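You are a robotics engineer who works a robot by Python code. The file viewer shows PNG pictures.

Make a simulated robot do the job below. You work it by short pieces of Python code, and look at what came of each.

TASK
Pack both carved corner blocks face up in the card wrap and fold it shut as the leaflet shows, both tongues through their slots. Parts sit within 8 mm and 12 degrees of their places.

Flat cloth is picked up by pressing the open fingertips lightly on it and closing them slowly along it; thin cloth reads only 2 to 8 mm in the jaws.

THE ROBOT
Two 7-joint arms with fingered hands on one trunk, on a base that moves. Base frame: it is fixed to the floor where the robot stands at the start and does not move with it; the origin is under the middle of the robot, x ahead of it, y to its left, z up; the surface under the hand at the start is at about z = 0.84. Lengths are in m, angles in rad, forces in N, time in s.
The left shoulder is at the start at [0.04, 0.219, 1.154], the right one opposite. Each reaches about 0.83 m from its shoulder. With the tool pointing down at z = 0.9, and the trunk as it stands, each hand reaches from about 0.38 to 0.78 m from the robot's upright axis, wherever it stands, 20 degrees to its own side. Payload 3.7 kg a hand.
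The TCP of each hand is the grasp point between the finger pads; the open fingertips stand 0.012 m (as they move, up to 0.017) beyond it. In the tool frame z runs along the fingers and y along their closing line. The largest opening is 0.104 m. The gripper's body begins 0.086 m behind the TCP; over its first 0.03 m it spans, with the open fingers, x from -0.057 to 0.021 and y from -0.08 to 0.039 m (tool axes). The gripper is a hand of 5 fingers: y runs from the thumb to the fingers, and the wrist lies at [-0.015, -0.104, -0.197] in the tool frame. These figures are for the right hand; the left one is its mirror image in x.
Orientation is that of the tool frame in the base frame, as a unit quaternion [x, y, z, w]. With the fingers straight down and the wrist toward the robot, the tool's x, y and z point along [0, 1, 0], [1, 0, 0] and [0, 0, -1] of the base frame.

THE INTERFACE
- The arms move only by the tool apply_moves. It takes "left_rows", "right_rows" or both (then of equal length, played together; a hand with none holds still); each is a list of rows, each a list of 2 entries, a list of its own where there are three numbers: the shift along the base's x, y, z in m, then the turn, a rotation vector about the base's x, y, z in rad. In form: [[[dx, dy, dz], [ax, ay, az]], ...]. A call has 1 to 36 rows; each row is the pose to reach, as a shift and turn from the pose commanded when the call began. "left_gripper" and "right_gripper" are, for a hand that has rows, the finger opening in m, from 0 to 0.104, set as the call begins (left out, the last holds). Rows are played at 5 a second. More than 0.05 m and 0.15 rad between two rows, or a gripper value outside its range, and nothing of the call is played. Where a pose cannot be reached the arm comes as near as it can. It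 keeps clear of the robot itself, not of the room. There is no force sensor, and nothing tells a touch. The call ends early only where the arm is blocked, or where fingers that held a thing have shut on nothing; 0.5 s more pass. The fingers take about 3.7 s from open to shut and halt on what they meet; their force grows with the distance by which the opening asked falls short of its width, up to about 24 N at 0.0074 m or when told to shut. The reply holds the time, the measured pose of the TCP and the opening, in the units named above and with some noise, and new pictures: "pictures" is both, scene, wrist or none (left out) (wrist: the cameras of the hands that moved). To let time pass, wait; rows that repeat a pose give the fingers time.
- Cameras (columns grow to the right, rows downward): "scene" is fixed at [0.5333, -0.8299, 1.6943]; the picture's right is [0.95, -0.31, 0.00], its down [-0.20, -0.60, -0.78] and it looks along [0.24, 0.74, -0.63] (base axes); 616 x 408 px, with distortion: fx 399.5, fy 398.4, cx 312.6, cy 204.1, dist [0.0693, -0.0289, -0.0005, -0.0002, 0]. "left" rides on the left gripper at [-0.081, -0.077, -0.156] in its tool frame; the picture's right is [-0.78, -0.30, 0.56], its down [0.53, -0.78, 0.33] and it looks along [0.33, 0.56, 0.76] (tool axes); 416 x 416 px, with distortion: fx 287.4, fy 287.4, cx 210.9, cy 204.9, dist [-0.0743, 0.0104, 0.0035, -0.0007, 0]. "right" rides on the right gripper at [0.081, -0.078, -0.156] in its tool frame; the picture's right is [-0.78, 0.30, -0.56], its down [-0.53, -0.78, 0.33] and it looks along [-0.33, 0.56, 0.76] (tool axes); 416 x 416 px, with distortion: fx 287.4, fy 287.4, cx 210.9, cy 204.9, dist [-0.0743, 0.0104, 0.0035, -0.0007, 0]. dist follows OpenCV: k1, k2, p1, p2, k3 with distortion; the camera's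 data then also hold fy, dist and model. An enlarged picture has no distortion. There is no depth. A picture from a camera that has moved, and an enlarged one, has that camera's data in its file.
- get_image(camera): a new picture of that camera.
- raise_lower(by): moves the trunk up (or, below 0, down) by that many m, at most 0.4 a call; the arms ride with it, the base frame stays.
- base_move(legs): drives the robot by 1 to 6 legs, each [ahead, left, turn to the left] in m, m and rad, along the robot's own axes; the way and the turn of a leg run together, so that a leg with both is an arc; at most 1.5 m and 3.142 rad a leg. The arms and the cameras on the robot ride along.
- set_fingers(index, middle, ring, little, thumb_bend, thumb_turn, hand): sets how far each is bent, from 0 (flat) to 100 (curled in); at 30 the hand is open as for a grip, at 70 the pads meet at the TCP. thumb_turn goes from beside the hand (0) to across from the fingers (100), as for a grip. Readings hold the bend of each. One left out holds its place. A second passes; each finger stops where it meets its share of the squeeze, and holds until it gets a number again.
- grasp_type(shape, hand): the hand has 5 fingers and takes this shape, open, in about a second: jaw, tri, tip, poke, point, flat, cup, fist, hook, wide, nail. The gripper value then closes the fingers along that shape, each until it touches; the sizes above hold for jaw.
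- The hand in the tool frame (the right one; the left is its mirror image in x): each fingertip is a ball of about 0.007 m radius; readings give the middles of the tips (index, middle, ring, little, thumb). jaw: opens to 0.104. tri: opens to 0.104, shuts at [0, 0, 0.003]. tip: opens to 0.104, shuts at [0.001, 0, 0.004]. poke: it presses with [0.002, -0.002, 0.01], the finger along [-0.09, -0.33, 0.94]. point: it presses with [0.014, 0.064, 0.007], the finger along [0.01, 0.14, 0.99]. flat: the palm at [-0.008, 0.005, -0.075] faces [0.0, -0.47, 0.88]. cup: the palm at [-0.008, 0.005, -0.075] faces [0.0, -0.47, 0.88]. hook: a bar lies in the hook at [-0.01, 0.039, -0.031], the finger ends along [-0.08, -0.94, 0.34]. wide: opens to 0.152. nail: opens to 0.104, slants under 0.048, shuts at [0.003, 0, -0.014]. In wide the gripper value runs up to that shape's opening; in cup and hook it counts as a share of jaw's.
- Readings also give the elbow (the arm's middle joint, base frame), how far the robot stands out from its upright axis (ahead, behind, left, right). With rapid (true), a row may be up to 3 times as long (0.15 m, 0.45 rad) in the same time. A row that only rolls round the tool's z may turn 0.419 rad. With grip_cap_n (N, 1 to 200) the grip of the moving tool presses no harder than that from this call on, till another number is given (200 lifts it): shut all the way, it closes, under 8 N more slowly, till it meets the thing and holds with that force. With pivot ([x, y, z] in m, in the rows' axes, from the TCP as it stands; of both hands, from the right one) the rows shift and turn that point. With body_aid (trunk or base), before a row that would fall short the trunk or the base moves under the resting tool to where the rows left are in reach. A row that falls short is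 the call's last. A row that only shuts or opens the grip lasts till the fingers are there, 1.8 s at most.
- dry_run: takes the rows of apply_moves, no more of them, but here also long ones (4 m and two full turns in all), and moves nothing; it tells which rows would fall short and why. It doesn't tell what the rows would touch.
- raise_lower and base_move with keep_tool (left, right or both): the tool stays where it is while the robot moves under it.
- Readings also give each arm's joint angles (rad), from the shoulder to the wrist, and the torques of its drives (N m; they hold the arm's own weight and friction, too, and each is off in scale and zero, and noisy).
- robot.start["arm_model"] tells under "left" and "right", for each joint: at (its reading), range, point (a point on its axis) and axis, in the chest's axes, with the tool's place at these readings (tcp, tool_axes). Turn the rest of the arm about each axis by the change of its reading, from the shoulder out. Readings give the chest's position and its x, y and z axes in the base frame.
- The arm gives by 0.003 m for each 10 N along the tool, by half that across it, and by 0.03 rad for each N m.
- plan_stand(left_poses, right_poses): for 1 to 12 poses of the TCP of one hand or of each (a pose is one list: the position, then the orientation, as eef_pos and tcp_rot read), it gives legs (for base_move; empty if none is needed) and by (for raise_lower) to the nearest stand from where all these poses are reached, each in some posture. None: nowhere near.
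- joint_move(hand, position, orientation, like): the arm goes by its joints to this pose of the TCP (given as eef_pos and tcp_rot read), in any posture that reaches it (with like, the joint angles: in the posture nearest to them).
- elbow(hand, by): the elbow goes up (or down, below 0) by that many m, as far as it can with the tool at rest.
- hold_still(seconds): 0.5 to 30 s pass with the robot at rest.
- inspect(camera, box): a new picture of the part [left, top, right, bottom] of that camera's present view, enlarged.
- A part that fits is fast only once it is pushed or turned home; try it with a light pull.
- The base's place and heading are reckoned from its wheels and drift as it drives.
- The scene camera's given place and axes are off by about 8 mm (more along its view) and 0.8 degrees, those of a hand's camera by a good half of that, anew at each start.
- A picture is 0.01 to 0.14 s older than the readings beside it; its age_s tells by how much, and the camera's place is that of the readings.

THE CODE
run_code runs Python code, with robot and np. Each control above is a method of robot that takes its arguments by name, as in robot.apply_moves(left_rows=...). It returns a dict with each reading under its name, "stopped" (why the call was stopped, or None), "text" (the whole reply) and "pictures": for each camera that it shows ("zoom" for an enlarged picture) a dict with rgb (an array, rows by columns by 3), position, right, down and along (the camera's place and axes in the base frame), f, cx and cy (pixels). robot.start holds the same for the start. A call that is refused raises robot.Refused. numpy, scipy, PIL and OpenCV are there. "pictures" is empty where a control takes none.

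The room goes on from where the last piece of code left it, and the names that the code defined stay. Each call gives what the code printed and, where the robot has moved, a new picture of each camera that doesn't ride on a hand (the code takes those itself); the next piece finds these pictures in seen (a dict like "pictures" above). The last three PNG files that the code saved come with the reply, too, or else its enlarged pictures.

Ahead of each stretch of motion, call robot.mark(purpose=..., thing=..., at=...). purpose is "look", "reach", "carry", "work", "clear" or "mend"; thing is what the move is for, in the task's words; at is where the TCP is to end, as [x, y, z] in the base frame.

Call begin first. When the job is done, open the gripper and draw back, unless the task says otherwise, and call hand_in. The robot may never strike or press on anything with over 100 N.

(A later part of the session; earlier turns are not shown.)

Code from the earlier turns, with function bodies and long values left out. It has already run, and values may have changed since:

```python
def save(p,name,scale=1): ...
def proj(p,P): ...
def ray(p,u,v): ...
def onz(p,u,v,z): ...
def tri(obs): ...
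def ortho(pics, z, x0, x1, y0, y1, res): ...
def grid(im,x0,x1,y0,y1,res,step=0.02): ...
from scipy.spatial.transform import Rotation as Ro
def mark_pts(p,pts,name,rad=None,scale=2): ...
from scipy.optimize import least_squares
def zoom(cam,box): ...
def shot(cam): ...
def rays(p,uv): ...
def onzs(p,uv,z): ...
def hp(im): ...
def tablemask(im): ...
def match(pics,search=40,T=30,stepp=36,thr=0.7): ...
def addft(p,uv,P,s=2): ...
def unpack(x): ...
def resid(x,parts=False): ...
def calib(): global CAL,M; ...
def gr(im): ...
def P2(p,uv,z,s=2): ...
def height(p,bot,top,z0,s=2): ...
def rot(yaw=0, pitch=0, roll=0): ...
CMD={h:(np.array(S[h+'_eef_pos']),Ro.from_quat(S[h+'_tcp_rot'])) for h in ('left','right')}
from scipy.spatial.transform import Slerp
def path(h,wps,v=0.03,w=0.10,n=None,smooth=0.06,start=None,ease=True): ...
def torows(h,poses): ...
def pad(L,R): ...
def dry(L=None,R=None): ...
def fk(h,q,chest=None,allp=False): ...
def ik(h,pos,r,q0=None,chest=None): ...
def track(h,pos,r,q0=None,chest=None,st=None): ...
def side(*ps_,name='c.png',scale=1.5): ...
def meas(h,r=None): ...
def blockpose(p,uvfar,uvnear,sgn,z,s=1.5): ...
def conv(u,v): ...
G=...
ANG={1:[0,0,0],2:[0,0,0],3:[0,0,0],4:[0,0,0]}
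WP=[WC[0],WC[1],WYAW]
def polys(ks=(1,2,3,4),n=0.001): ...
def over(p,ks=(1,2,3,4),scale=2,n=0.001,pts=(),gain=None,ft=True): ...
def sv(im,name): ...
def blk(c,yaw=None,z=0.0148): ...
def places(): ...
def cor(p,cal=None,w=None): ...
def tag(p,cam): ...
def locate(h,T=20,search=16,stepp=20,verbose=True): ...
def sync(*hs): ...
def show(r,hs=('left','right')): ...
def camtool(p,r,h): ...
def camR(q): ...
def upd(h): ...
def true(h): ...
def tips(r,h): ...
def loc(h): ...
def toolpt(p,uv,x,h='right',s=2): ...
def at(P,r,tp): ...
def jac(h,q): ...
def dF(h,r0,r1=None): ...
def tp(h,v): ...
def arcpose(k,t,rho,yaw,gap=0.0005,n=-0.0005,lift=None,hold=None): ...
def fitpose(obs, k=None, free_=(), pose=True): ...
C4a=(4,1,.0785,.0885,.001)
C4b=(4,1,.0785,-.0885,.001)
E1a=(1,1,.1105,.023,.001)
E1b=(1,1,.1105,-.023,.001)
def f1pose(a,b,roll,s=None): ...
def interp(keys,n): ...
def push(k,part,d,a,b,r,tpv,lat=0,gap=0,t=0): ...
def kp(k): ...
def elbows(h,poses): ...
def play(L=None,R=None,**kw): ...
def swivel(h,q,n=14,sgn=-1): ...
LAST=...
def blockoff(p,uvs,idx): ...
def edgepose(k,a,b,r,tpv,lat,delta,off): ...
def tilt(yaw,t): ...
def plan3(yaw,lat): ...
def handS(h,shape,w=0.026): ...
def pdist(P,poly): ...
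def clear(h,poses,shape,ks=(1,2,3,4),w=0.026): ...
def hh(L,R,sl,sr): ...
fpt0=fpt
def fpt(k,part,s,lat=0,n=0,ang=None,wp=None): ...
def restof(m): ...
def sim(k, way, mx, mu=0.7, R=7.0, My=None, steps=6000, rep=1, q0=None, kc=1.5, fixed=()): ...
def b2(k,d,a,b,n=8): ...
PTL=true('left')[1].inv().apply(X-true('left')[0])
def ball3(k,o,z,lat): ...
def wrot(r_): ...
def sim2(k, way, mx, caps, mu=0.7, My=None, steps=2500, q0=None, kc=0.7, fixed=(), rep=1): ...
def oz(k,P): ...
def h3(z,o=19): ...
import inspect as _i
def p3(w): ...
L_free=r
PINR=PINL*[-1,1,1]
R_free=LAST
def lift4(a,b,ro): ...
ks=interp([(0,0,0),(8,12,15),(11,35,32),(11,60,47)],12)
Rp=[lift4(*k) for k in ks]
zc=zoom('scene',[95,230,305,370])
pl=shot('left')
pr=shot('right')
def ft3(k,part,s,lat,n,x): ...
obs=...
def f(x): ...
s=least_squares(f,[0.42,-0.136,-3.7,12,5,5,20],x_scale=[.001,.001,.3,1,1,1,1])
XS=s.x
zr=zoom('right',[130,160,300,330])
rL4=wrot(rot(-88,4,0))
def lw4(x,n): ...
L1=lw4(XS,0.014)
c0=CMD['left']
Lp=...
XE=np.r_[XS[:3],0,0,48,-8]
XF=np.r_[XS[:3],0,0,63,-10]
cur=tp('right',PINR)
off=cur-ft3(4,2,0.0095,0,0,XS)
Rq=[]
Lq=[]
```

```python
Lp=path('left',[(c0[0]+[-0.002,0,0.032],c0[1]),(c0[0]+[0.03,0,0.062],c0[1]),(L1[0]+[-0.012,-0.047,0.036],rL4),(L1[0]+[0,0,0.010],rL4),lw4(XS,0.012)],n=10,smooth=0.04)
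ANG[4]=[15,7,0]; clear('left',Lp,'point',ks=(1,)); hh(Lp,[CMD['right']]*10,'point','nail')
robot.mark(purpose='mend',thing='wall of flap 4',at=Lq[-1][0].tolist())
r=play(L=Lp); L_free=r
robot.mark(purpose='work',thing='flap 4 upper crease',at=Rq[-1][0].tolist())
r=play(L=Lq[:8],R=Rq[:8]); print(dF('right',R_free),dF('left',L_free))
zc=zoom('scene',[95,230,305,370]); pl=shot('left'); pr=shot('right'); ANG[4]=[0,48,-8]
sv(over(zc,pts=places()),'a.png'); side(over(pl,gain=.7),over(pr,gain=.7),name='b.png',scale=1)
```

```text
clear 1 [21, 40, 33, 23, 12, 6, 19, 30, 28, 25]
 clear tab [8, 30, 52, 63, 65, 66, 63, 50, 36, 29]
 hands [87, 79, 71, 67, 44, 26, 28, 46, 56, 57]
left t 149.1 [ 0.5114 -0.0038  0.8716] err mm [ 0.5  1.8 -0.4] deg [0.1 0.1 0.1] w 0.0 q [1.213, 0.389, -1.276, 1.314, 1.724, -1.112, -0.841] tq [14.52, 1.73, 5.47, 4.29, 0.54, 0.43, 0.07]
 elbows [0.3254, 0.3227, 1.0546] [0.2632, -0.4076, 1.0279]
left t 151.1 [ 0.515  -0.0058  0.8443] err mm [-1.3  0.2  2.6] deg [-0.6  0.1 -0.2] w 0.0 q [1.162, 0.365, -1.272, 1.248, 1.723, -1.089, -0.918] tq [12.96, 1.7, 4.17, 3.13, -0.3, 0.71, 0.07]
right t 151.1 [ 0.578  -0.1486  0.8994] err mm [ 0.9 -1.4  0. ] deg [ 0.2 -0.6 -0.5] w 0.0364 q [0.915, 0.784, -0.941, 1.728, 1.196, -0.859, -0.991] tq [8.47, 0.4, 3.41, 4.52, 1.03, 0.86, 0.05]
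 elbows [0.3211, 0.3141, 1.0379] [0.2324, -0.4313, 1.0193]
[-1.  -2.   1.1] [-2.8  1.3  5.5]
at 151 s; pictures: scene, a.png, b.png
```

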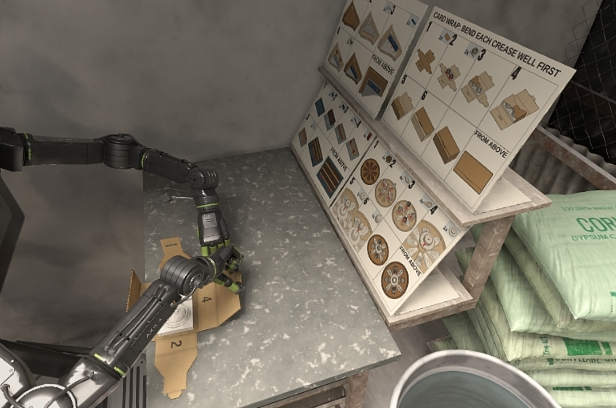

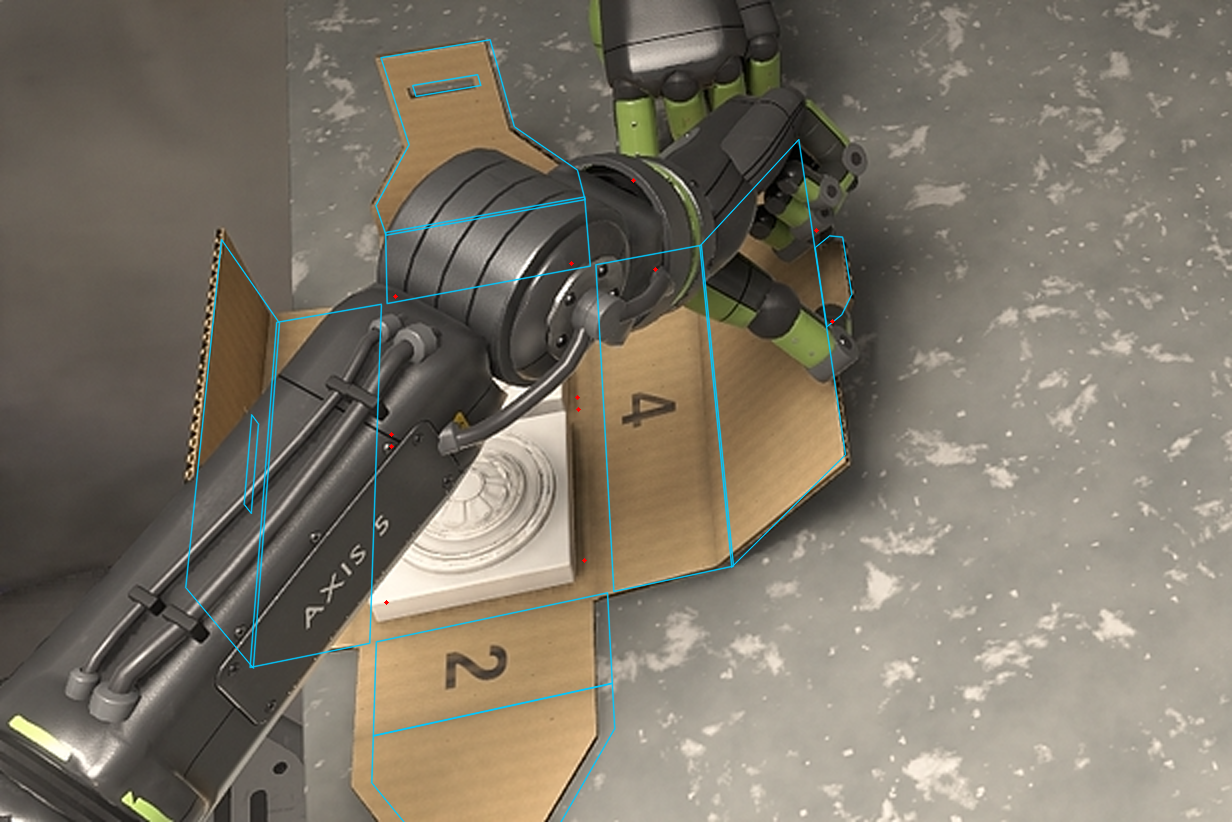

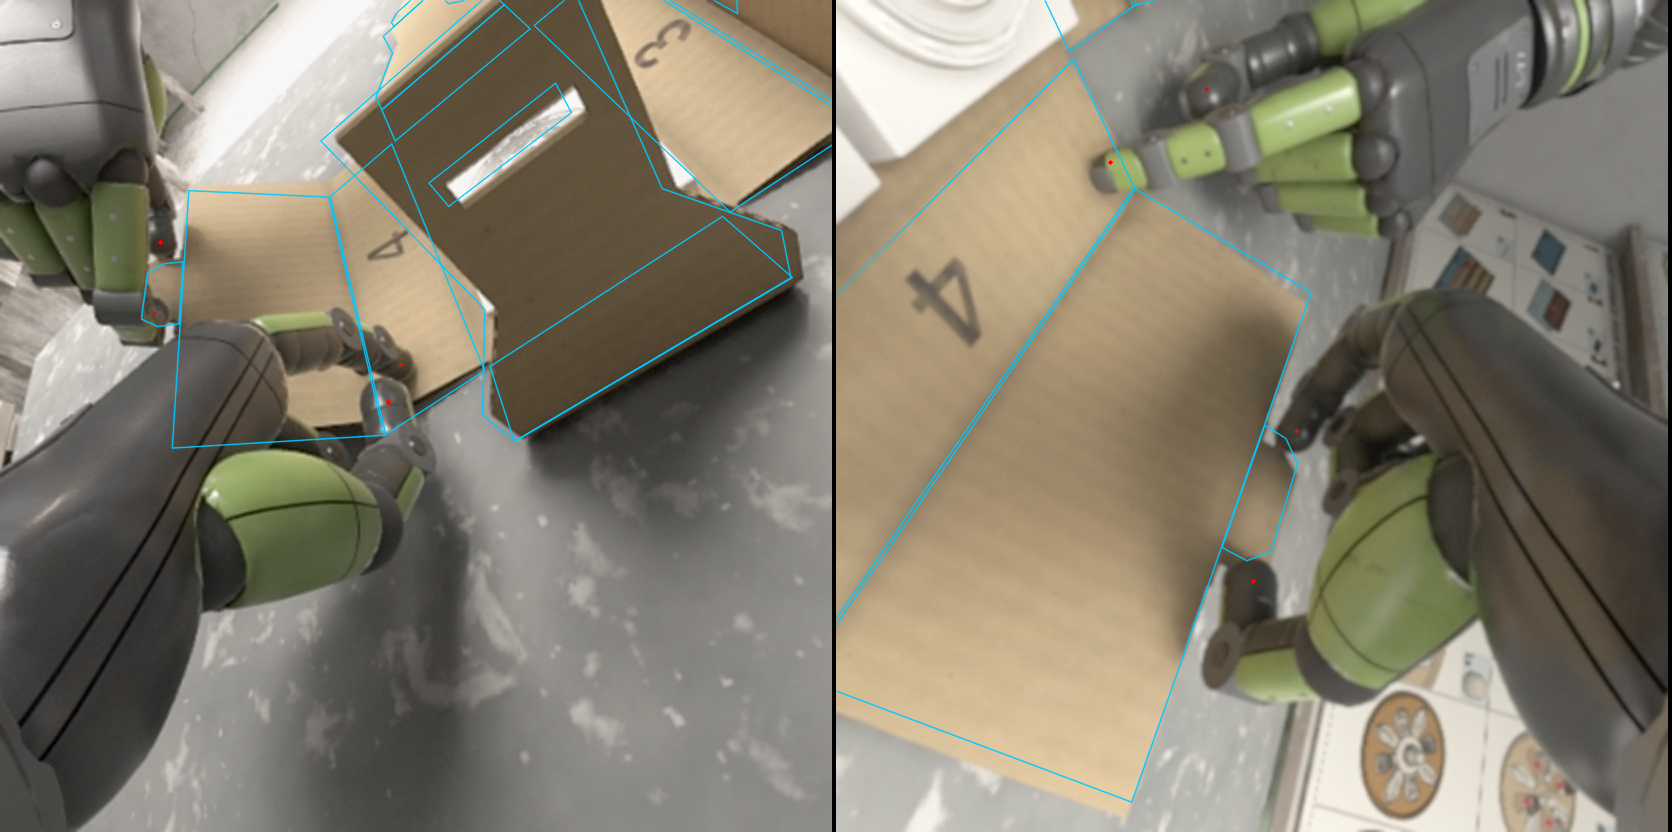

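```python
fitpose([(zc,(847,458),C4b),(zc,(597,597),(4,0,0,-0.0885,0.001)),(pr,(1306-836,302),C4a),(pr,(1126-836,819),C4b),(zc,(487,39),E1a),(zc,(376,58),E1b),(pl,(189,183),C4b)],k=4,free_=(1,))
sync('right'); cur=tp('right',PINR); b0=ANG[4][1]; off=cur-fpt(4,2,0.0085,0,0,ang=[0,b0,-8]); print(off)
def lift4(b,ro): return at(fpt(4,2,0.0085,0,0,ang=[0,b,-0.7*(b-ro)])+off,wrot(rot(90,0,-ro)),PINR)
Rq=[lift4(*k) for k in interp([(b0,38),(66,49)],5)]+[lift4(*k) for k in interp([(66,49),(34,25)],5)]
r=play(R=Rq); print(dF('right',R_free),dF('left',L_free))
robot.mark(purpose='clear',thing='tongue of flap 4',at=Rq[-1][0].tolist())
r=play(R=[Rq[-1]],rg=0.048)
zc=zoom('scene',[95,230,305,370]); pl=shot('left'); pr=shot('right'); ANG[4]=[0,30,-3]
sv(over(zc,pts=places()),'a.png'); side(over(pl,gain=.7),over(pr,gain=.7),name='b.png',scale=1)
```

```text
WP [ 0.4173 -0.1365 -4.3616] ang [ 0.  46.7 -8. ] res [-2.4  2.1  3.3 -0.2  0.1 -1.8 -1.8 -1.1  0.6  1.3  1.3  0.4  2.   1.8]
[0.0011 0.0002 0.0007]
STOPPED stopped in row 8 (right hand): the held thing left the tool; the commanded pose is now the measured one
right t 153.2 [ 0.5741 -0.1472  0.9004] err mm [0. 0. 0.] deg [0. 0. 0.] w 0.0144 q [0.935, 0.771, -0.948, 1.717, 1.216, -0.904, -0.963] tq [9.09, 2.14, 4.31, 3.5, 0.0, 1.25, -0.01]
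 elbows [0.3211, 0.3141, 1.0379] [0.2388, -0.4287, 1.0228]
[-5.8 -0.1  1.6] [-0.7 -0.   2.8]
Traceback (most recent call last):
  File "code99", line 7, in <module>
    r=play(R=[Rq[-1]],rg=0.048)
  File "code43", line 16, in play
    r=play0(L=L,R=R,**kw); print(' elbows',r['left_elbow'],r['right_elbow']); return r
  File "code39", line 9, in play
    r=robot.apply_moves(**a,**kw); LAST=r; LOG.append(r)
Refused: row 1 steps farther than a row can; nothing moved
at 153 s; pictures: scene
```

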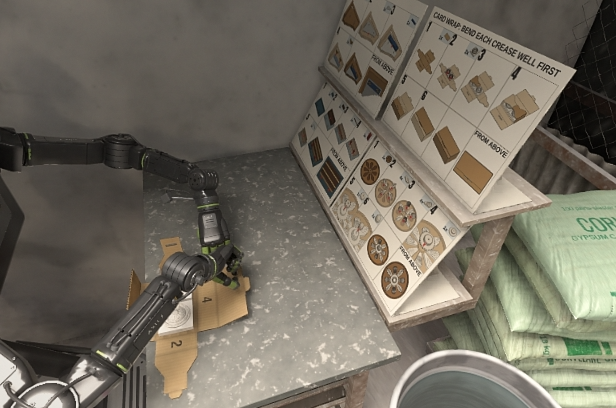

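```python
loc('right'); loc('left')
zc=zoom('scene',[95,230,305,370]); pl=shot('left'); pr=shot('right'); ANG[4]=[0,26,-3]
sv(over(zc,pts=places()),'a.png'); side(over(pl,gain=.7),over(pr,gain=.7),name='b.png',scale=1)
```

```text
right locate n 80 mm [ 3.4 -0.7 -0.4] deg [ 0.03 -0.11  0.05] med res 0.09
right t 153.2 [ 0.5739 -0.1467  0.9002] err mm [-0.2  0.5 -0.1] deg [0.1 0.  0.1] w 0.0144 q [0.935, 0.771, -0.948, 1.717, 1.216, -0.904, -0.963] tq [9.09, 2.14, 4.31, 3.5, 0.0, 1.25, -0.01]
 tips [[0.5648, -0.1328, 0.9088], [0.5618, -0.1608, 0.9105]]
left locate n 81 mm [-0.6  1.2 -0.9] deg [-0.09  0.09 -0.07] med res 0.07
left t 153.2 [ 0.516  -0.0053  0.8437] err mm [-0.2  0.7  2.1] deg [-0.6  0.2  0.1] w 0.096 q [1.164, 0.363, -1.276, 1.244, 1.716, -1.087, -0.911] tq [14.02, 1.5, 4.32, 3.86, 0.07, 0.31, 0.03]
 tips [[0.5019, -0.0667, 0.8491], [0.4981, -0.034, 0.8729]]
at 154 s; pictures: a.png, b.png
```

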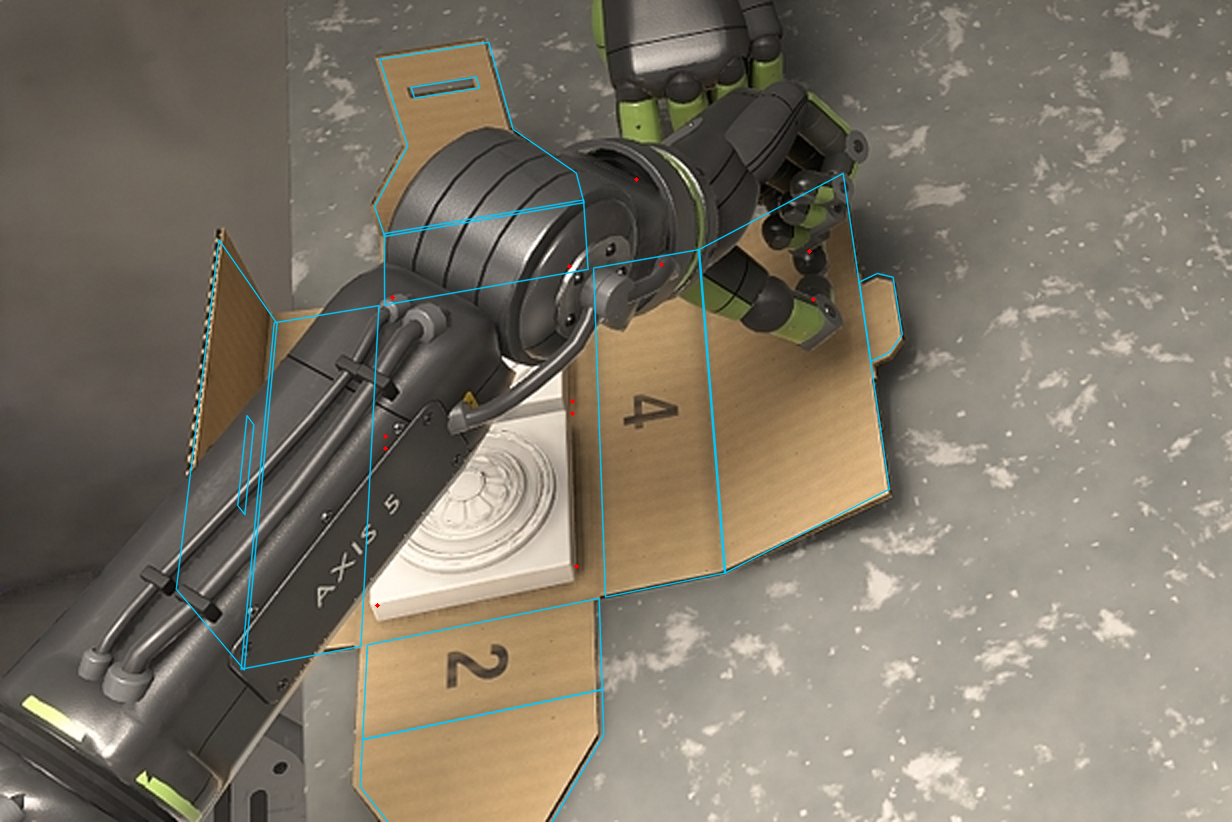

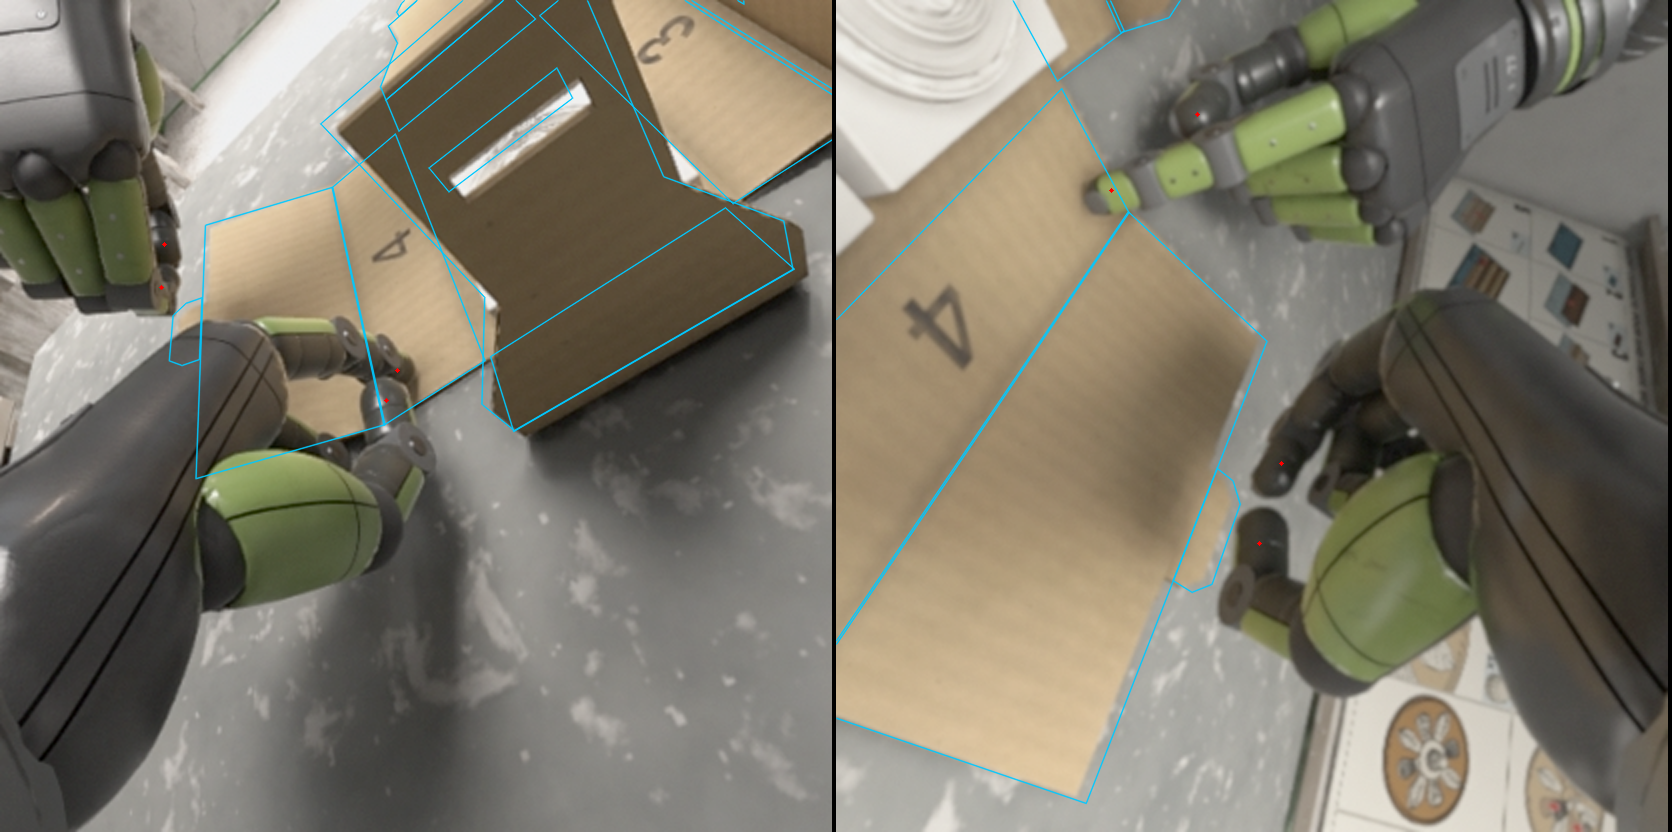

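```python
fitpose([(zc,(890,494),C4b),(zc,(597,597),(4,0,0,-0.0885,0.001)),(pr,(1257-836,338),C4a),(pr,(1080-836,798),C4b),(pr,(1232-836,503),(4,2,0.016,0.0162,0.001)),(pr,(1207-836,583),(4,2,0.016,-0.0162,0.001)),(pl,(205,227),C4b),(zc,(903,334),(4,2,0.016,-0.0162,0.001))],k=4,free_=(1,2))
src=_i.getsource(sim2).replace('def sim2','def sim3').replace('(c0,c1,R) in','(c0,c1,R,mu) in').replace('(2*(tz-p[1])-Fz)','(kz*(tz-p[1])-Fz)').replace('rep=1):','rep=1,kz=1.5):').replace('[15.]','[15.]')
exec(src)
def capsN(w,mu=1.0,mn=0.4):
    t=-(w+13.1)
    return [((0,0),(14,6),7,mu),((14,6),(26,25),8.5,mu),((-4.5,-8.5),(3,-6),0.5,mn),((t+4.8,-8.2),(t-3,-5.3),0.5,mn),((t,0.9),(t-20,11),7.7,mu)]
def strad(k,w,x,pitch,press):
    # index ball x mm beyond the flat tongue crease; thumb nail 'press' mm below the card's face
    c=(G[k]['h']+G[k]['top'][-1][0])*1e3; t=np.array([-(w+13.1)+4.8,-8.7]); P=np.radians(pitch)
    return (c+x,1-press-(np.sin(P)*t[0]+np.cos(P)*t[1]),pitch)
w=36
way=[(150,40,0),(138,27,0),strad(4,w,13,0,-5),strad(4,w,13,1,1),strad(4,w,8,5,1),strad(4,w,3,12,1),strad(4,w,-1,15,1),strad(4,w,-6,12,1),strad(4,w,-8,7,1),strad(4,w,-7.5,2,1)]
for mu in (1.0,0.6): sim3(4,way,[10,57,0],capsN(w,mu),kc=2,fixed=(0,),steps=2000)
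```

```text
WP [ 0.4156 -0.1369 -4.1058] ang [ 0.  23.9  0.1] res [-0.2 -0.8  2.   0.4  1.6  0.6 -0.3  0.3  0.7 -0.5 -0.5 -0.5  2.1  0.4 -0.8  1.4]
(138,27,0) ang [-0. 21.  4.] H=0.5/0.5 V=-0.7/0.0  [c0 l2 ball s=15 N=0.4 f=0.9] [c3 l1 ball s=50 N=0.8 f=-0.4]
(140,15,0) ang [-0.  9. 38.] H=1.3/1.4 V=-3.2/0.0  [c0 l2 ball s=13 N=1.7 f=-1.0] [c3 l1 ball s=49 N=5.4 f=-0.4]
(140,9,1) ang [-0.  2. 58.] H=2.4/2.4 V=-3.3/0.0  [c0 l2 ball s=15 N=1.5 f=-1.0] [c3 l1 ball s=49 N=5.3 f=-0.4]
(134,13,5) ang [-0.  3. 78.] H=3.4/3.5 V=-3.7/0.0  [c0 l2 ball s=13 N=1.8 f=-0.9] [c3 l1 ball s=45 N=5.5 f=-0.4]
(130,18,12) ang [-0.  2. 99.] H=3.2/3.6 V=-3.2/0.0  [c0 l2 ball s=15 N=1.4 f=-1.0] [c3 l1 ball s=42 N=4.1 f=-0.4]
(126,20,15) ang [ -0.   1. 109.] H=2.6/3.3 V=-2.5/0.0  [c0 l2 ball s=15 N=1.2 f=-1.0] [c3 l1 ball s=38 N=2.5 f=-0.4]
(120,18,12) ang [ -0.   0. 135.] H=2.3/3.4 V=-1.7/0.0  [c2 l2 ball s=12 N=2.0 f=-0.4] [c3 l1 ball s=32 N=0.8 f=-0.4]
(118,14,7) ang [ -0.  -0. 157.] H=1.5/2.3 V=-1.5/0.0  [c2 l2 ball s=12 N=1.9 f=-0.4] [c3 l1 ball s=28 N=0.0 f=-0.4]
(119,10,2) ang [ -0.  -0. 172.] H=0.0/1.5 V=-2.1/0.0  [c2 l2 ball s=12 N=2.1 f=0.1]
  => ang [ -0.  -0. 172.] max [ 20.  57. 172.]
(138,27,0) ang [-0. 21.  4.] H=0.3/0.3 V=-0.6/0.0  [c0 l2 ball s=15 N=0.4 f=0.6] [c3 l1 ball s=50 N=0.8 f=-0.4]
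(140,15,0) ang [-0.  9. 39.] H=1.7/1.7 V=-3.0/0.0  [c0 l2 ball s=13 N=1.8 f=-0.6] [c3 l1 ball s=49 N=4.7 f=-0.4]
(140,9,1) ang [-0.  2. 58.] H=2.6/2.6 V=-3.0/0.0  [c0 l2 ball s=15 N=1.6 f=-0.6] [c3 l1 ball s=49 N=4.5 f=-0.4]
(134,13,5) ang [-0.  2. 80.] H=3.2/3.3 V=-3.1/0.0  [c0 l2 ball s=13 N=1.8 f=-0.6] [c3 l1 ball s=45 N=4.3 f=-0.4]
(130,18,12) ang [ -0.   1. 100.] H=2.7/3.3 V=-2.6/0.0  [c0 l2 ball s=15 N=1.5 f=-0.6] [c3 l1 ball s=41 N=2.9 f=-0.4]
(126,20,15) ang [ -0.   1. 109.] H=2.0/2.8 V=-2.0/0.0  [c0 l2 ball s=15 N=1.4 f=-0.6] [c3 l1 ball s=38 N=1.4 f=-0.4]
(120,18,12) ang [ -0.   0. 135.] H=2.3/2.8 V=-1.7/0.0  [c2 l2 ball s=12 N=2.0 f=-0.4] [c3 l1 ball s=32 N=0.8 f=-0.4]
(118,14,7) ang [ -0.  -0. 157.] H=1.5/2.3 V=-1.5/0.0  [c2 l2 ball s=12 N=1.9 f=-0.4] [c3 l1 ball s=28 N=0.0 f=-0.4]
(119,10,2) ang [ -0.  -0. 172.] H=0.0/1.5 V=-2.1/0.0  [c2 l2 ball s=12 N=2.1 f=0.1]
  => ang [ -0.  -0. 172.] max [ 20.  57. 172.]
at 154 s; pictures: none, as the robot has not moved
```

```python
sync('left','right')
def IB(w): return np.array([0.001,w/2e3+0.0064,-0.0134])
def ps4(wp_,w,lat=-0.008): return at(ball3(4,wp_[0],wp_[1],lat),wrot(rot(0,wp_[2])),IB(w))
PTL2=np.array([-0.0136,0.0622,0.0003])
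rL5=wrot(rot(-96,16,0)); c0=CMD['left']; L5=at(ball3(4,11,5,0.080),rL5,PTL2)
Lp=path('left',[(c0[0]+[0,0,0.008],c0[1]),(L5[0]+[0,0,0.011],rL5),L5],n=9,smooth=0.04)
S0=ps4((152,52,0),42); c1=CMD['right']
Rp=path('right',[((c1[0]+S0[0])/2+[0,0,0.012],Slerp([0,1],Ro.concatenate([c1[1],S0[1]]))(0.5)),S0],n=15)
clear('left',Lp,'point',ks=(1,4)); clear('right',Rp,'nail',ks=(1,4),w=0.042); hh(Lp,Rp,'point','nail')
w=30; ways=[strad(4,42,13,1,1.5),strad(4,w,7,6,1),strad(4,w,3,13,1),strad(4,w,-1,17,1),strad(4,w,-6,14,1),strad(4,w,-8,8,1),strad(4,w,-7.5,1,1)]
hh([L5]*7,[ps4(x,30) for x in ways],'point','nail'); clear('right',[ps4(x,30) for x in ways],'nail',ks=(1,),w=0.03)
q,mx=sim3(4,[(150,40,0),(139,28,0),strad(4,42,13,0,-5),ways[0]],[10,57,0],capsN(42),kc=2,fixed=(0,),steps=2000)
sim3(4,[strad(4,30,13,1,1.5)]+ways[1:],mx,capsN(30),kc=2,fixed=(0,),steps=2000,q0=list(np.degrees(q)))
print(elbows('left',Lp)[0][-1],elbows('right',Rp)[0][[0,5,10,-1]],elbows('right',Rp)[1])
```

```text
clear 1 [20, 21, 19, 16, 13, 10, 7, 6, 6]
 clear 4 [3, 8, 8, 8, 8, 8, 8, 0, -2]
 clear tab [4, 9, 9, 9, 9, 9, 9, 1, -1]
 clear 1 [114, 116, 118, 123, 119, 106, 94, 85, 76, 71, 70, 74, 80, 85, 87]
 clear 4 [35, 35, 35, 34, 33, 32, 31, 29, 26, 23, 20, 18, 16, 16, 15]
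 clear tab [64, 64, 64, 64, 64, 64, 64, 62, 59, 56, 53, 50, 48, 46, 46]
 hands [51, 51, 54, 60, 68, 77, 87, 97, 104, 100, 95, 92, 92, 92, 92]
 hands [55, 52, 48, 47, 50, 53, 57]
 clear 1 [58, 44, 31, 25, 27, 33, 45]
 clear tab [3, 3, 2, 1, 2, 2, 3]
(139,28,0) ang [ 0. 24.  0.] H=0.0/0.0 V=0.0/0.0 
(140,15,0) ang [-0. 11. 29.] H=1.0/1.2 V=-3.8/0.0  [c0 l2 ball s=13 N=1.8 f=-0.9] [c3 l1 ball s=43 N=5.8 f=-0.4]
(140,9,1) ang [-0.  2. 56.] H=2.5/2.5 V=-4.1/0.0  [c0 l2 ball s=15 N=1.6 f=-1.0] [c3 l1 ball s=43 N=6.1 f=-0.4]
  => ang [-0.  2. 56.] max [20. 57. 56.]
(134,13,6) ang [-0.  5. 64.] H=8.7/8.7 V=-4.4/0.0  [c0 l2 ball s=12 N=1.9 f=-0.9] [c3 l1 ball s=53 N=3.0 f=0.4] [c4 l1 ball s=48 N=8.9 f=-0.8]
(130,17,13) ang [-0.  5. 77.] H=12.9/12.9 V=-5.1/0.0  [c0 l2 ball s=15 N=1.6 f=-0.9] [c3 l1 ball s=53 N=6.3 f=0.3] [c4 l1 ball s=47 N=12.0 f=-0.8]
(126,20,17) ang [-0.  5. 83.] H=17.9/17.9 V=-5.8/0.0  [c0 l2 ball s=15 N=1.4 f=-0.9] [c3 l1 ball s=52 N=8.6 f=0.4] [c4 l1 ball s=46 N=13.9 f=-1.0]
(120,18,14) ang [ -0.   4. 110.] H=16.0/18.2 V=-3.0/0.0  [c0 l2 ball s=13 N=2.1 f=0.7] [c3 l1 ball s=45 N=10.5 f=0.4] [c4 l1 ball s=39 N=10.5 f=-1.0]
(118,14,8) ang [ -0.   2. 156.] H=14.0/16.7 V=-0.3/0.0  [c2 l2 ball s=5 N=4.6 f=-0.4] [c3 l1 ball s=41 N=10.2 f=0.4] [c4 l1 ball s=35 N=6.6 f=-1.0]
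(119,9,1) ang [ -0.  -0. 176.] H=0.9/14.0 V=-1.9/1.6  [c2 l2 ball s=12 N=2.0 f=-0.4]
  => ang [ -0.  -0. 176.] max [ 20.  57. 180.]
[0.3055 0.3128 1.0089] [[ 0.2395 -0.4269  1.0216]
 [ 0.2443 -0.4056  0.9993]
 [ 0.2599 -0.3624  0.9766]
 [ 0.2687 -0.3384  0.9702]] [ 0.8378  0.4258 -0.721   1.6084  0.4159 -1.5092  0.727 ]
at 154 s; pictures: none, as the robot has not moved
```

```python
robot.mark(purpose='reach',thing='tongue of flap 4',at=S0[0].tolist())
r=play(L=Lp,R=Rp,rg=0.042,grip_cap_n=12); print(dF('left',L_free)); loc('right'); loc('left'); R_free=LAST
zc=zoom('scene',[95,230,305,370]); pl=shot('left'); pr=shot('right')
sv(over(zc,pts=places()),'a.png'); side(over(pl,gain=.7),over(pr,gain=.7),name='b.png',scale=1)
print([oz(4,t) for t in tips(LAST,'right')[[0,4]]],oz(4,tips(LAST,'left')[0]), np.array(LAST['right_fingertips'])[[0,4]])
```

```text
left t 157.0 [ 0.5054 -0.0042  0.829 ] err mm [1.9 0.5 1.3] deg [-0.9  0.4  0.1] w 0.0 q [1.035, 0.358, -1.138, 1.134, 1.909, -1.166, -1.274] tq [13.06, 2.22, 3.37, 4.65, 0.21, -0.01, 0.04]
right t 157.0 [ 0.5859 -0.1585  0.8787] err mm [-0.7 -0.3  0.6] deg [0.4 0.2 0.2] w 0.0416 q [0.841, 0.436, -0.723, 1.628, 0.429, -1.517, 0.733] tq [9.97, 0.64, 2.89, 4.76, -0.58, 0.88, -0.1]
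 elbows [0.3054, 0.3125, 1.0088] [0.2673, -0.3411, 0.969]
[ 1.7 -0.2  3.1]
right locate n 110 mm [-0.6  0.7 -0.8] deg [-0.03 -0.02  0.08] med res 0.04
right t 157.0 [ 0.5857 -0.1567  0.8789] err mm [-0.9  1.5  0.8] deg [0.3 0.1 0.2] w 0.0416 q [0.841, 0.436, -0.723, 1.628, 0.429, -1.517, 0.733] tq [9.97, 0.64, 2.89, 4.76, -0.58, 0.88, -0.1]
 tips [[0.6134, -0.1573, 0.8933], [0.5574, -0.1525, 0.8941]]
left locate n 30 mm [-0.1  1.6 -0.1] deg [ 0.02  0.   -0.11] med res 0.07
left t 157.0 [ 0.503  -0.0043  0.829 ] err mm [-0.5  0.5  1.3] deg [-0.6  0.5  0.2] w 0.0 q [1.035, 0.358, -1.138, 1.134, 1.909, -1.166, -1.274] tq [13.06, 2.22, 3.37, 4.65, 0.21, -0.01, 0.04]
 tips [[0.479, -0.0608, 0.8481], [0.4823, -0.0234, 0.8638]]
[array([151.3,  53.7,  -6.2]), array([95.1, 54.6, -5.4])] [10.3  8.6 80.5] [[ 0.0013  0.0276 -0.0144]
 [ 0.0023 -0.0286 -0.0151]]
at 157 s; pictures: scene, a.png, b.png
```

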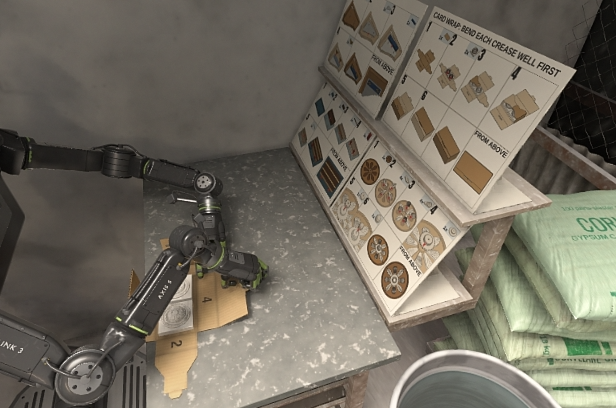

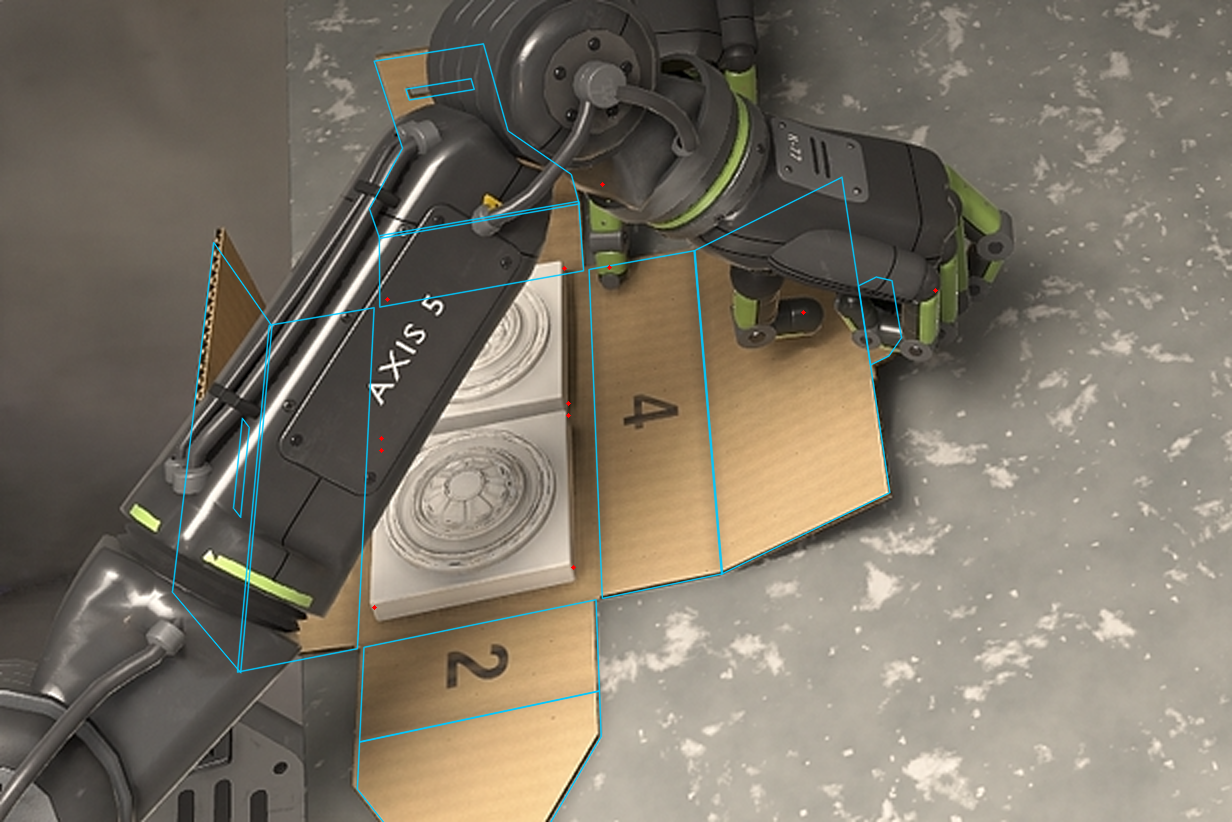

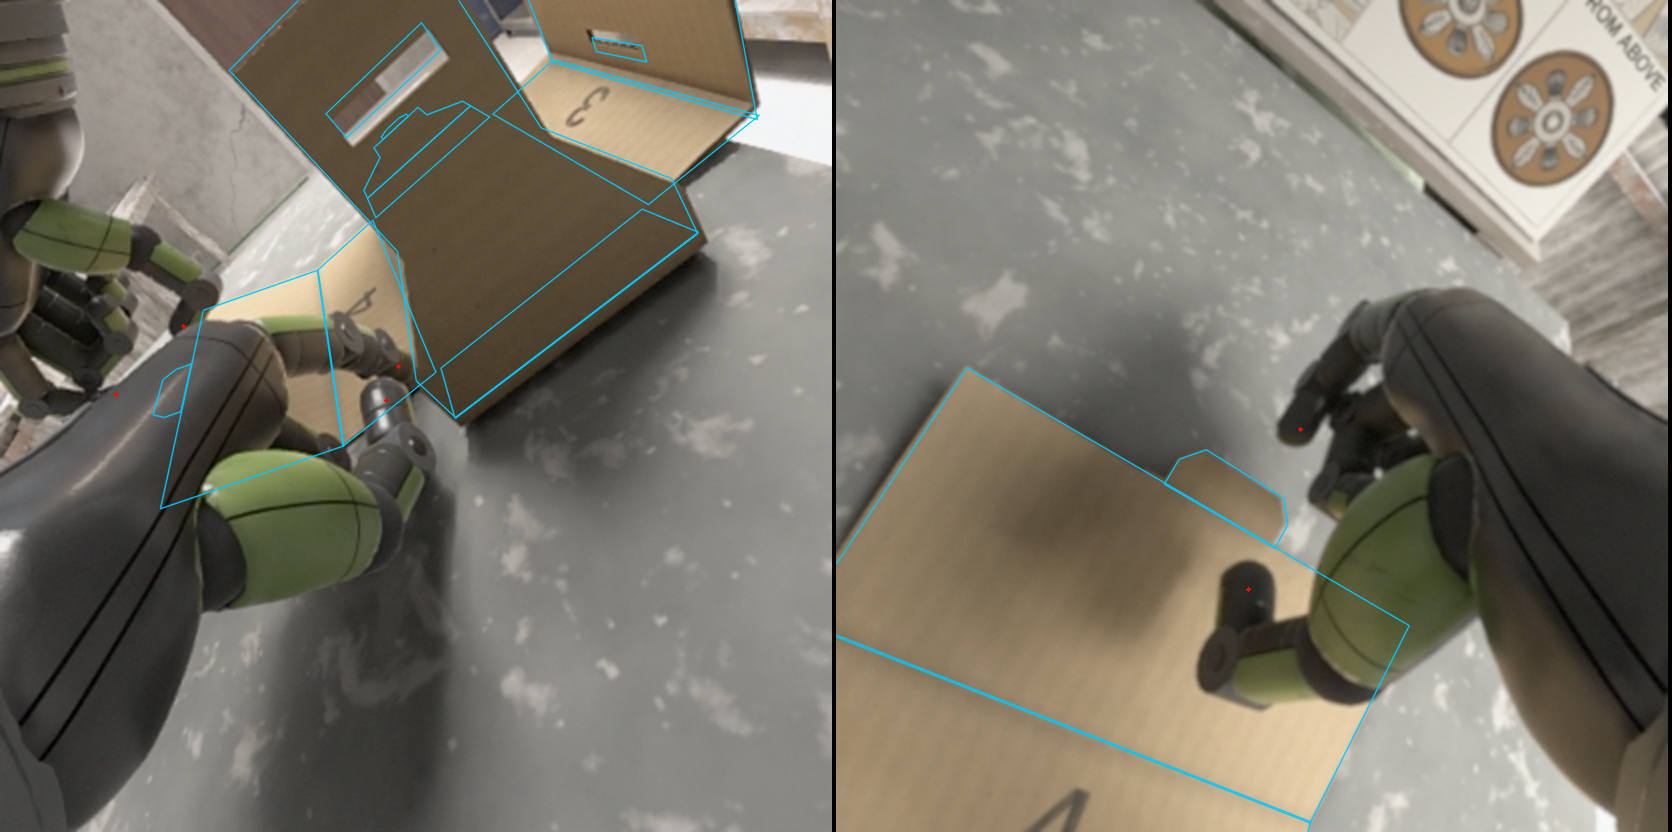

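```python
sync('right')
def IB(w): return np.array([0.0013,w/2e3+0.0066,-0.0142])
def ps4(wp_,w,lat=-0.012): return at(ball3(4,wp_[0],wp_[1],lat),wrot(rot(0,wp_[2])),IB(w))
Rp=path('right',[ps4(x,42) for x in [(148,33,0),(140.5,25,0),strad(4,42,13,0,-5),strad(4,42,13,1,1.5)]],n=9,smooth=0.03)
robot.mark(purpose='work',thing='tongue of flap 4',at=Rp[-1][0].tolist())
r=play(R=Rp); print(dF('right',R_free)); upd('right')
zc=zoom('scene',[95,230,305,370]); pl=zoom('left',[0,110,170,280]); zr=zoom('right',[130,160,300,330]); ANG[4]=[0,2,56]
sv(over(zc,pts=places()),'a.png'); side(over(pl,gain=.7),over(zr,gain=.6),name='b.png',scale=1)
print([oz(4,t) for t in tips(LAST,'right')[[0,4]]],oz(4,tips(LAST,'left')[0]), np.array(LAST['right_fingertips'])[[0,4]])
```

```text
right t 159.3 [ 0.5759 -0.1616  0.8358] err mm [2.1 0.  1.9] deg [0.1 0.3 0.2] w 0.0407 q [0.752, 0.471, -0.756, 1.642, 0.38, -1.419, 0.77] tq [7.07, 1.0, 1.64, 3.22, -0.18, 0.08, -0.16]
 elbows [0.3039, 0.3148, 1.0081] [0.2502, -0.3513, 0.9555]
[1.8 0.8 4.5]
[array([139.9,  10.2, -11.7]), array([ 90.4,  11.7, -11.3])] [10.2  8.8 80.7] [[ 0.0011  0.0266 -0.014 ]
 [ 0.0016 -0.0229 -0.016 ]]
at 160 s; pictures: scene, a.png, b.png
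```

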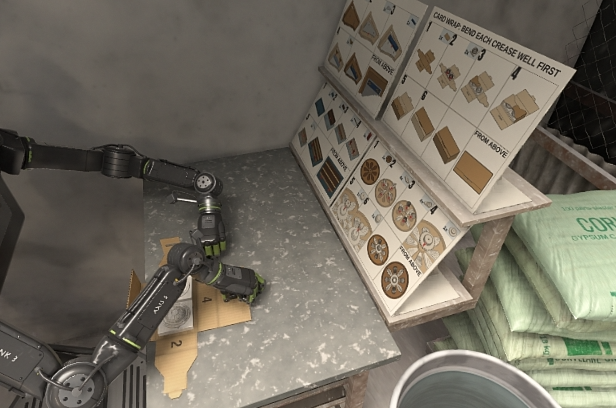

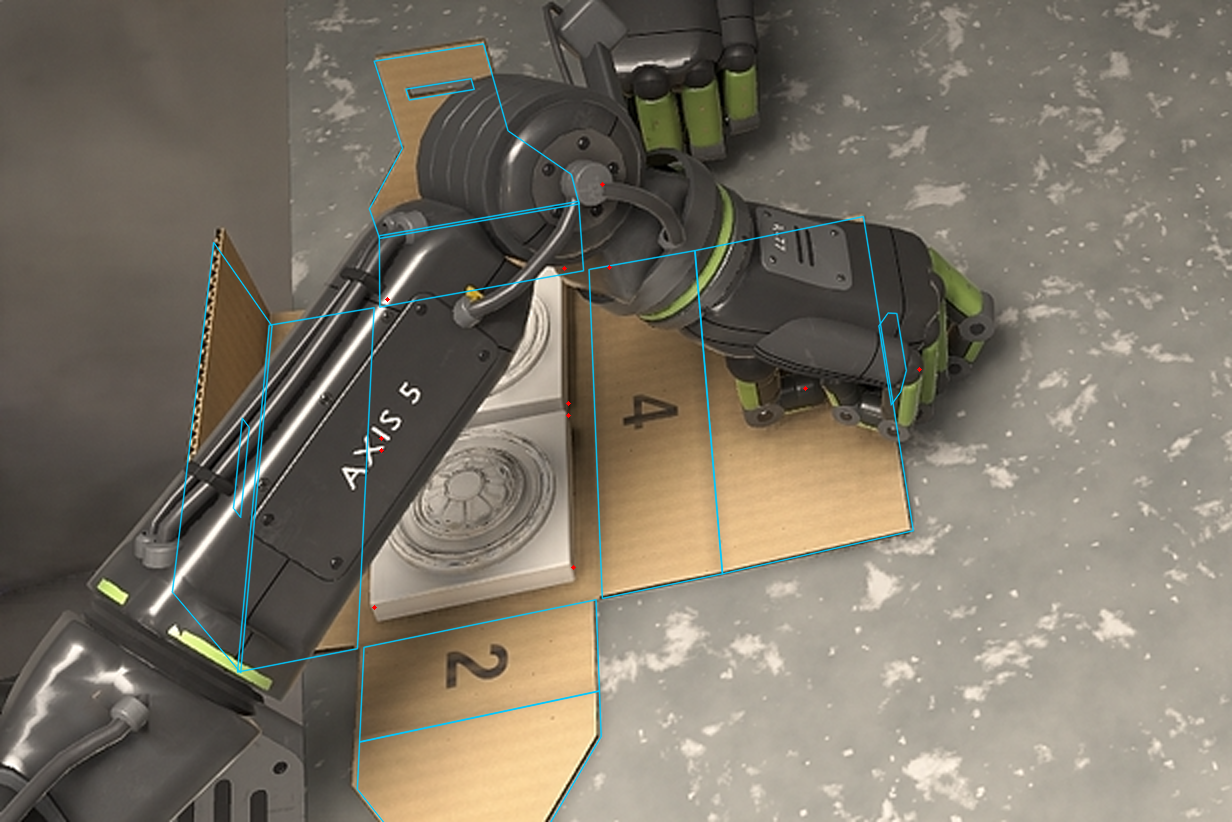

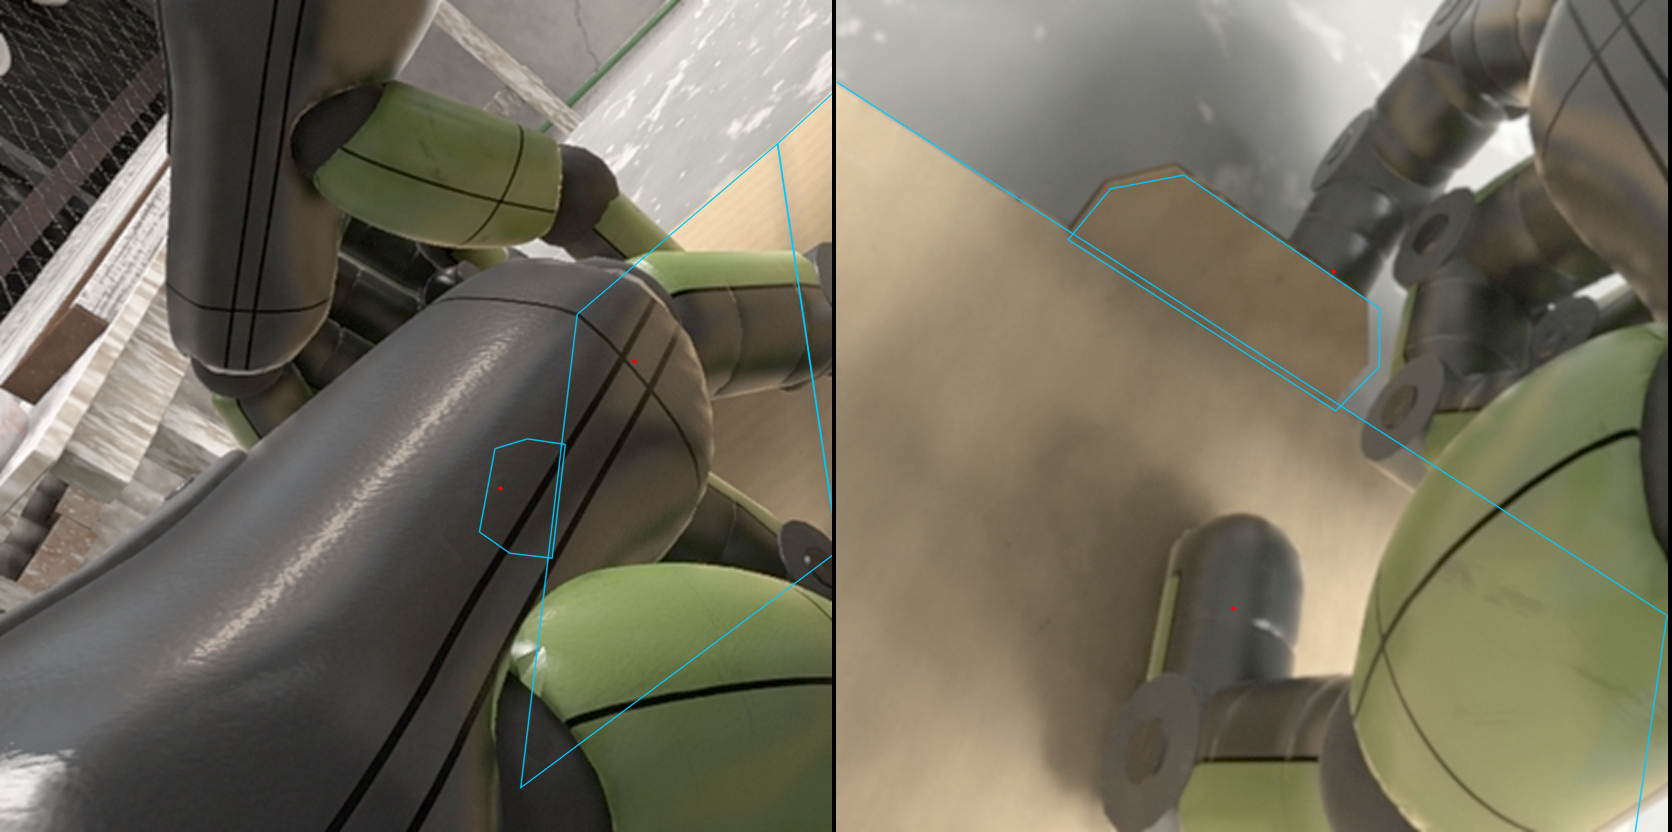

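```python
w=34
ws=[strad(4,w,9,3.5,1.5),strad(4,w,6.5,7,1.5),strad(4,w,4,11,1.3),strad(4,w,1.5,14.5,1),strad(4,w,-1,16,1),strad(4,w,-3.5,15,1),strad(4,w,-6,13,1)]
print(np.round(ws,1))
r=play(R=[ps4(x,w) for x in ws],rg=0.034); print(dF('right',R_free)); upd('right')
zc=zoom('scene',[95,230,305,370]); zr=zoom('right',[130,160,300,330]); ANG[4]=[0,0,135]
sv(over(zc,pts=places()),'a.png'); sv(over(zr,gain=.6,n=-0.001),'b.png')
print([oz(4,t) for t in tips(LAST,'right')[[0,4]]],oz(4,tips(LAST,'left')[0]), np.array(LAST['right_fingertips'])[[0,4]])
```

```text
[[135.5  10.8   3.5]
 [133.   13.3   7. ]
 [130.5  16.3  11. ]
 [128.   19.   14.5]
 [125.5  20.   16. ]
 [123.   19.4  15. ]
 [120.5  18.   13. ]]
right t 161.4 [ 0.5649 -0.1612  0.8426] err mm [ 2.5 -0.4  4.1] deg [ 0.2 -0.  -0.1] w 0.0355 q [0.623, 0.531, -0.768, 1.824, 0.152, -1.314, 0.89] tq [4.45, 0.62, 0.73, 4.58, 0.67, -0.31, -0.11]
 elbows [0.3039, 0.3148, 1.0081] [0.2155, -0.3672, 0.9366]
[7.5 0.  4. ]
[array([128.3,  22.2, -13.2]), array([ 81. ,  15.7, -11.4])] [10.7  7.1 80.8] [[ 0.0009  0.0285 -0.0127]
 [ 0.0026 -0.0191 -0.017 ]]
at 162 s; pictures: scene, a.png, b.png
```

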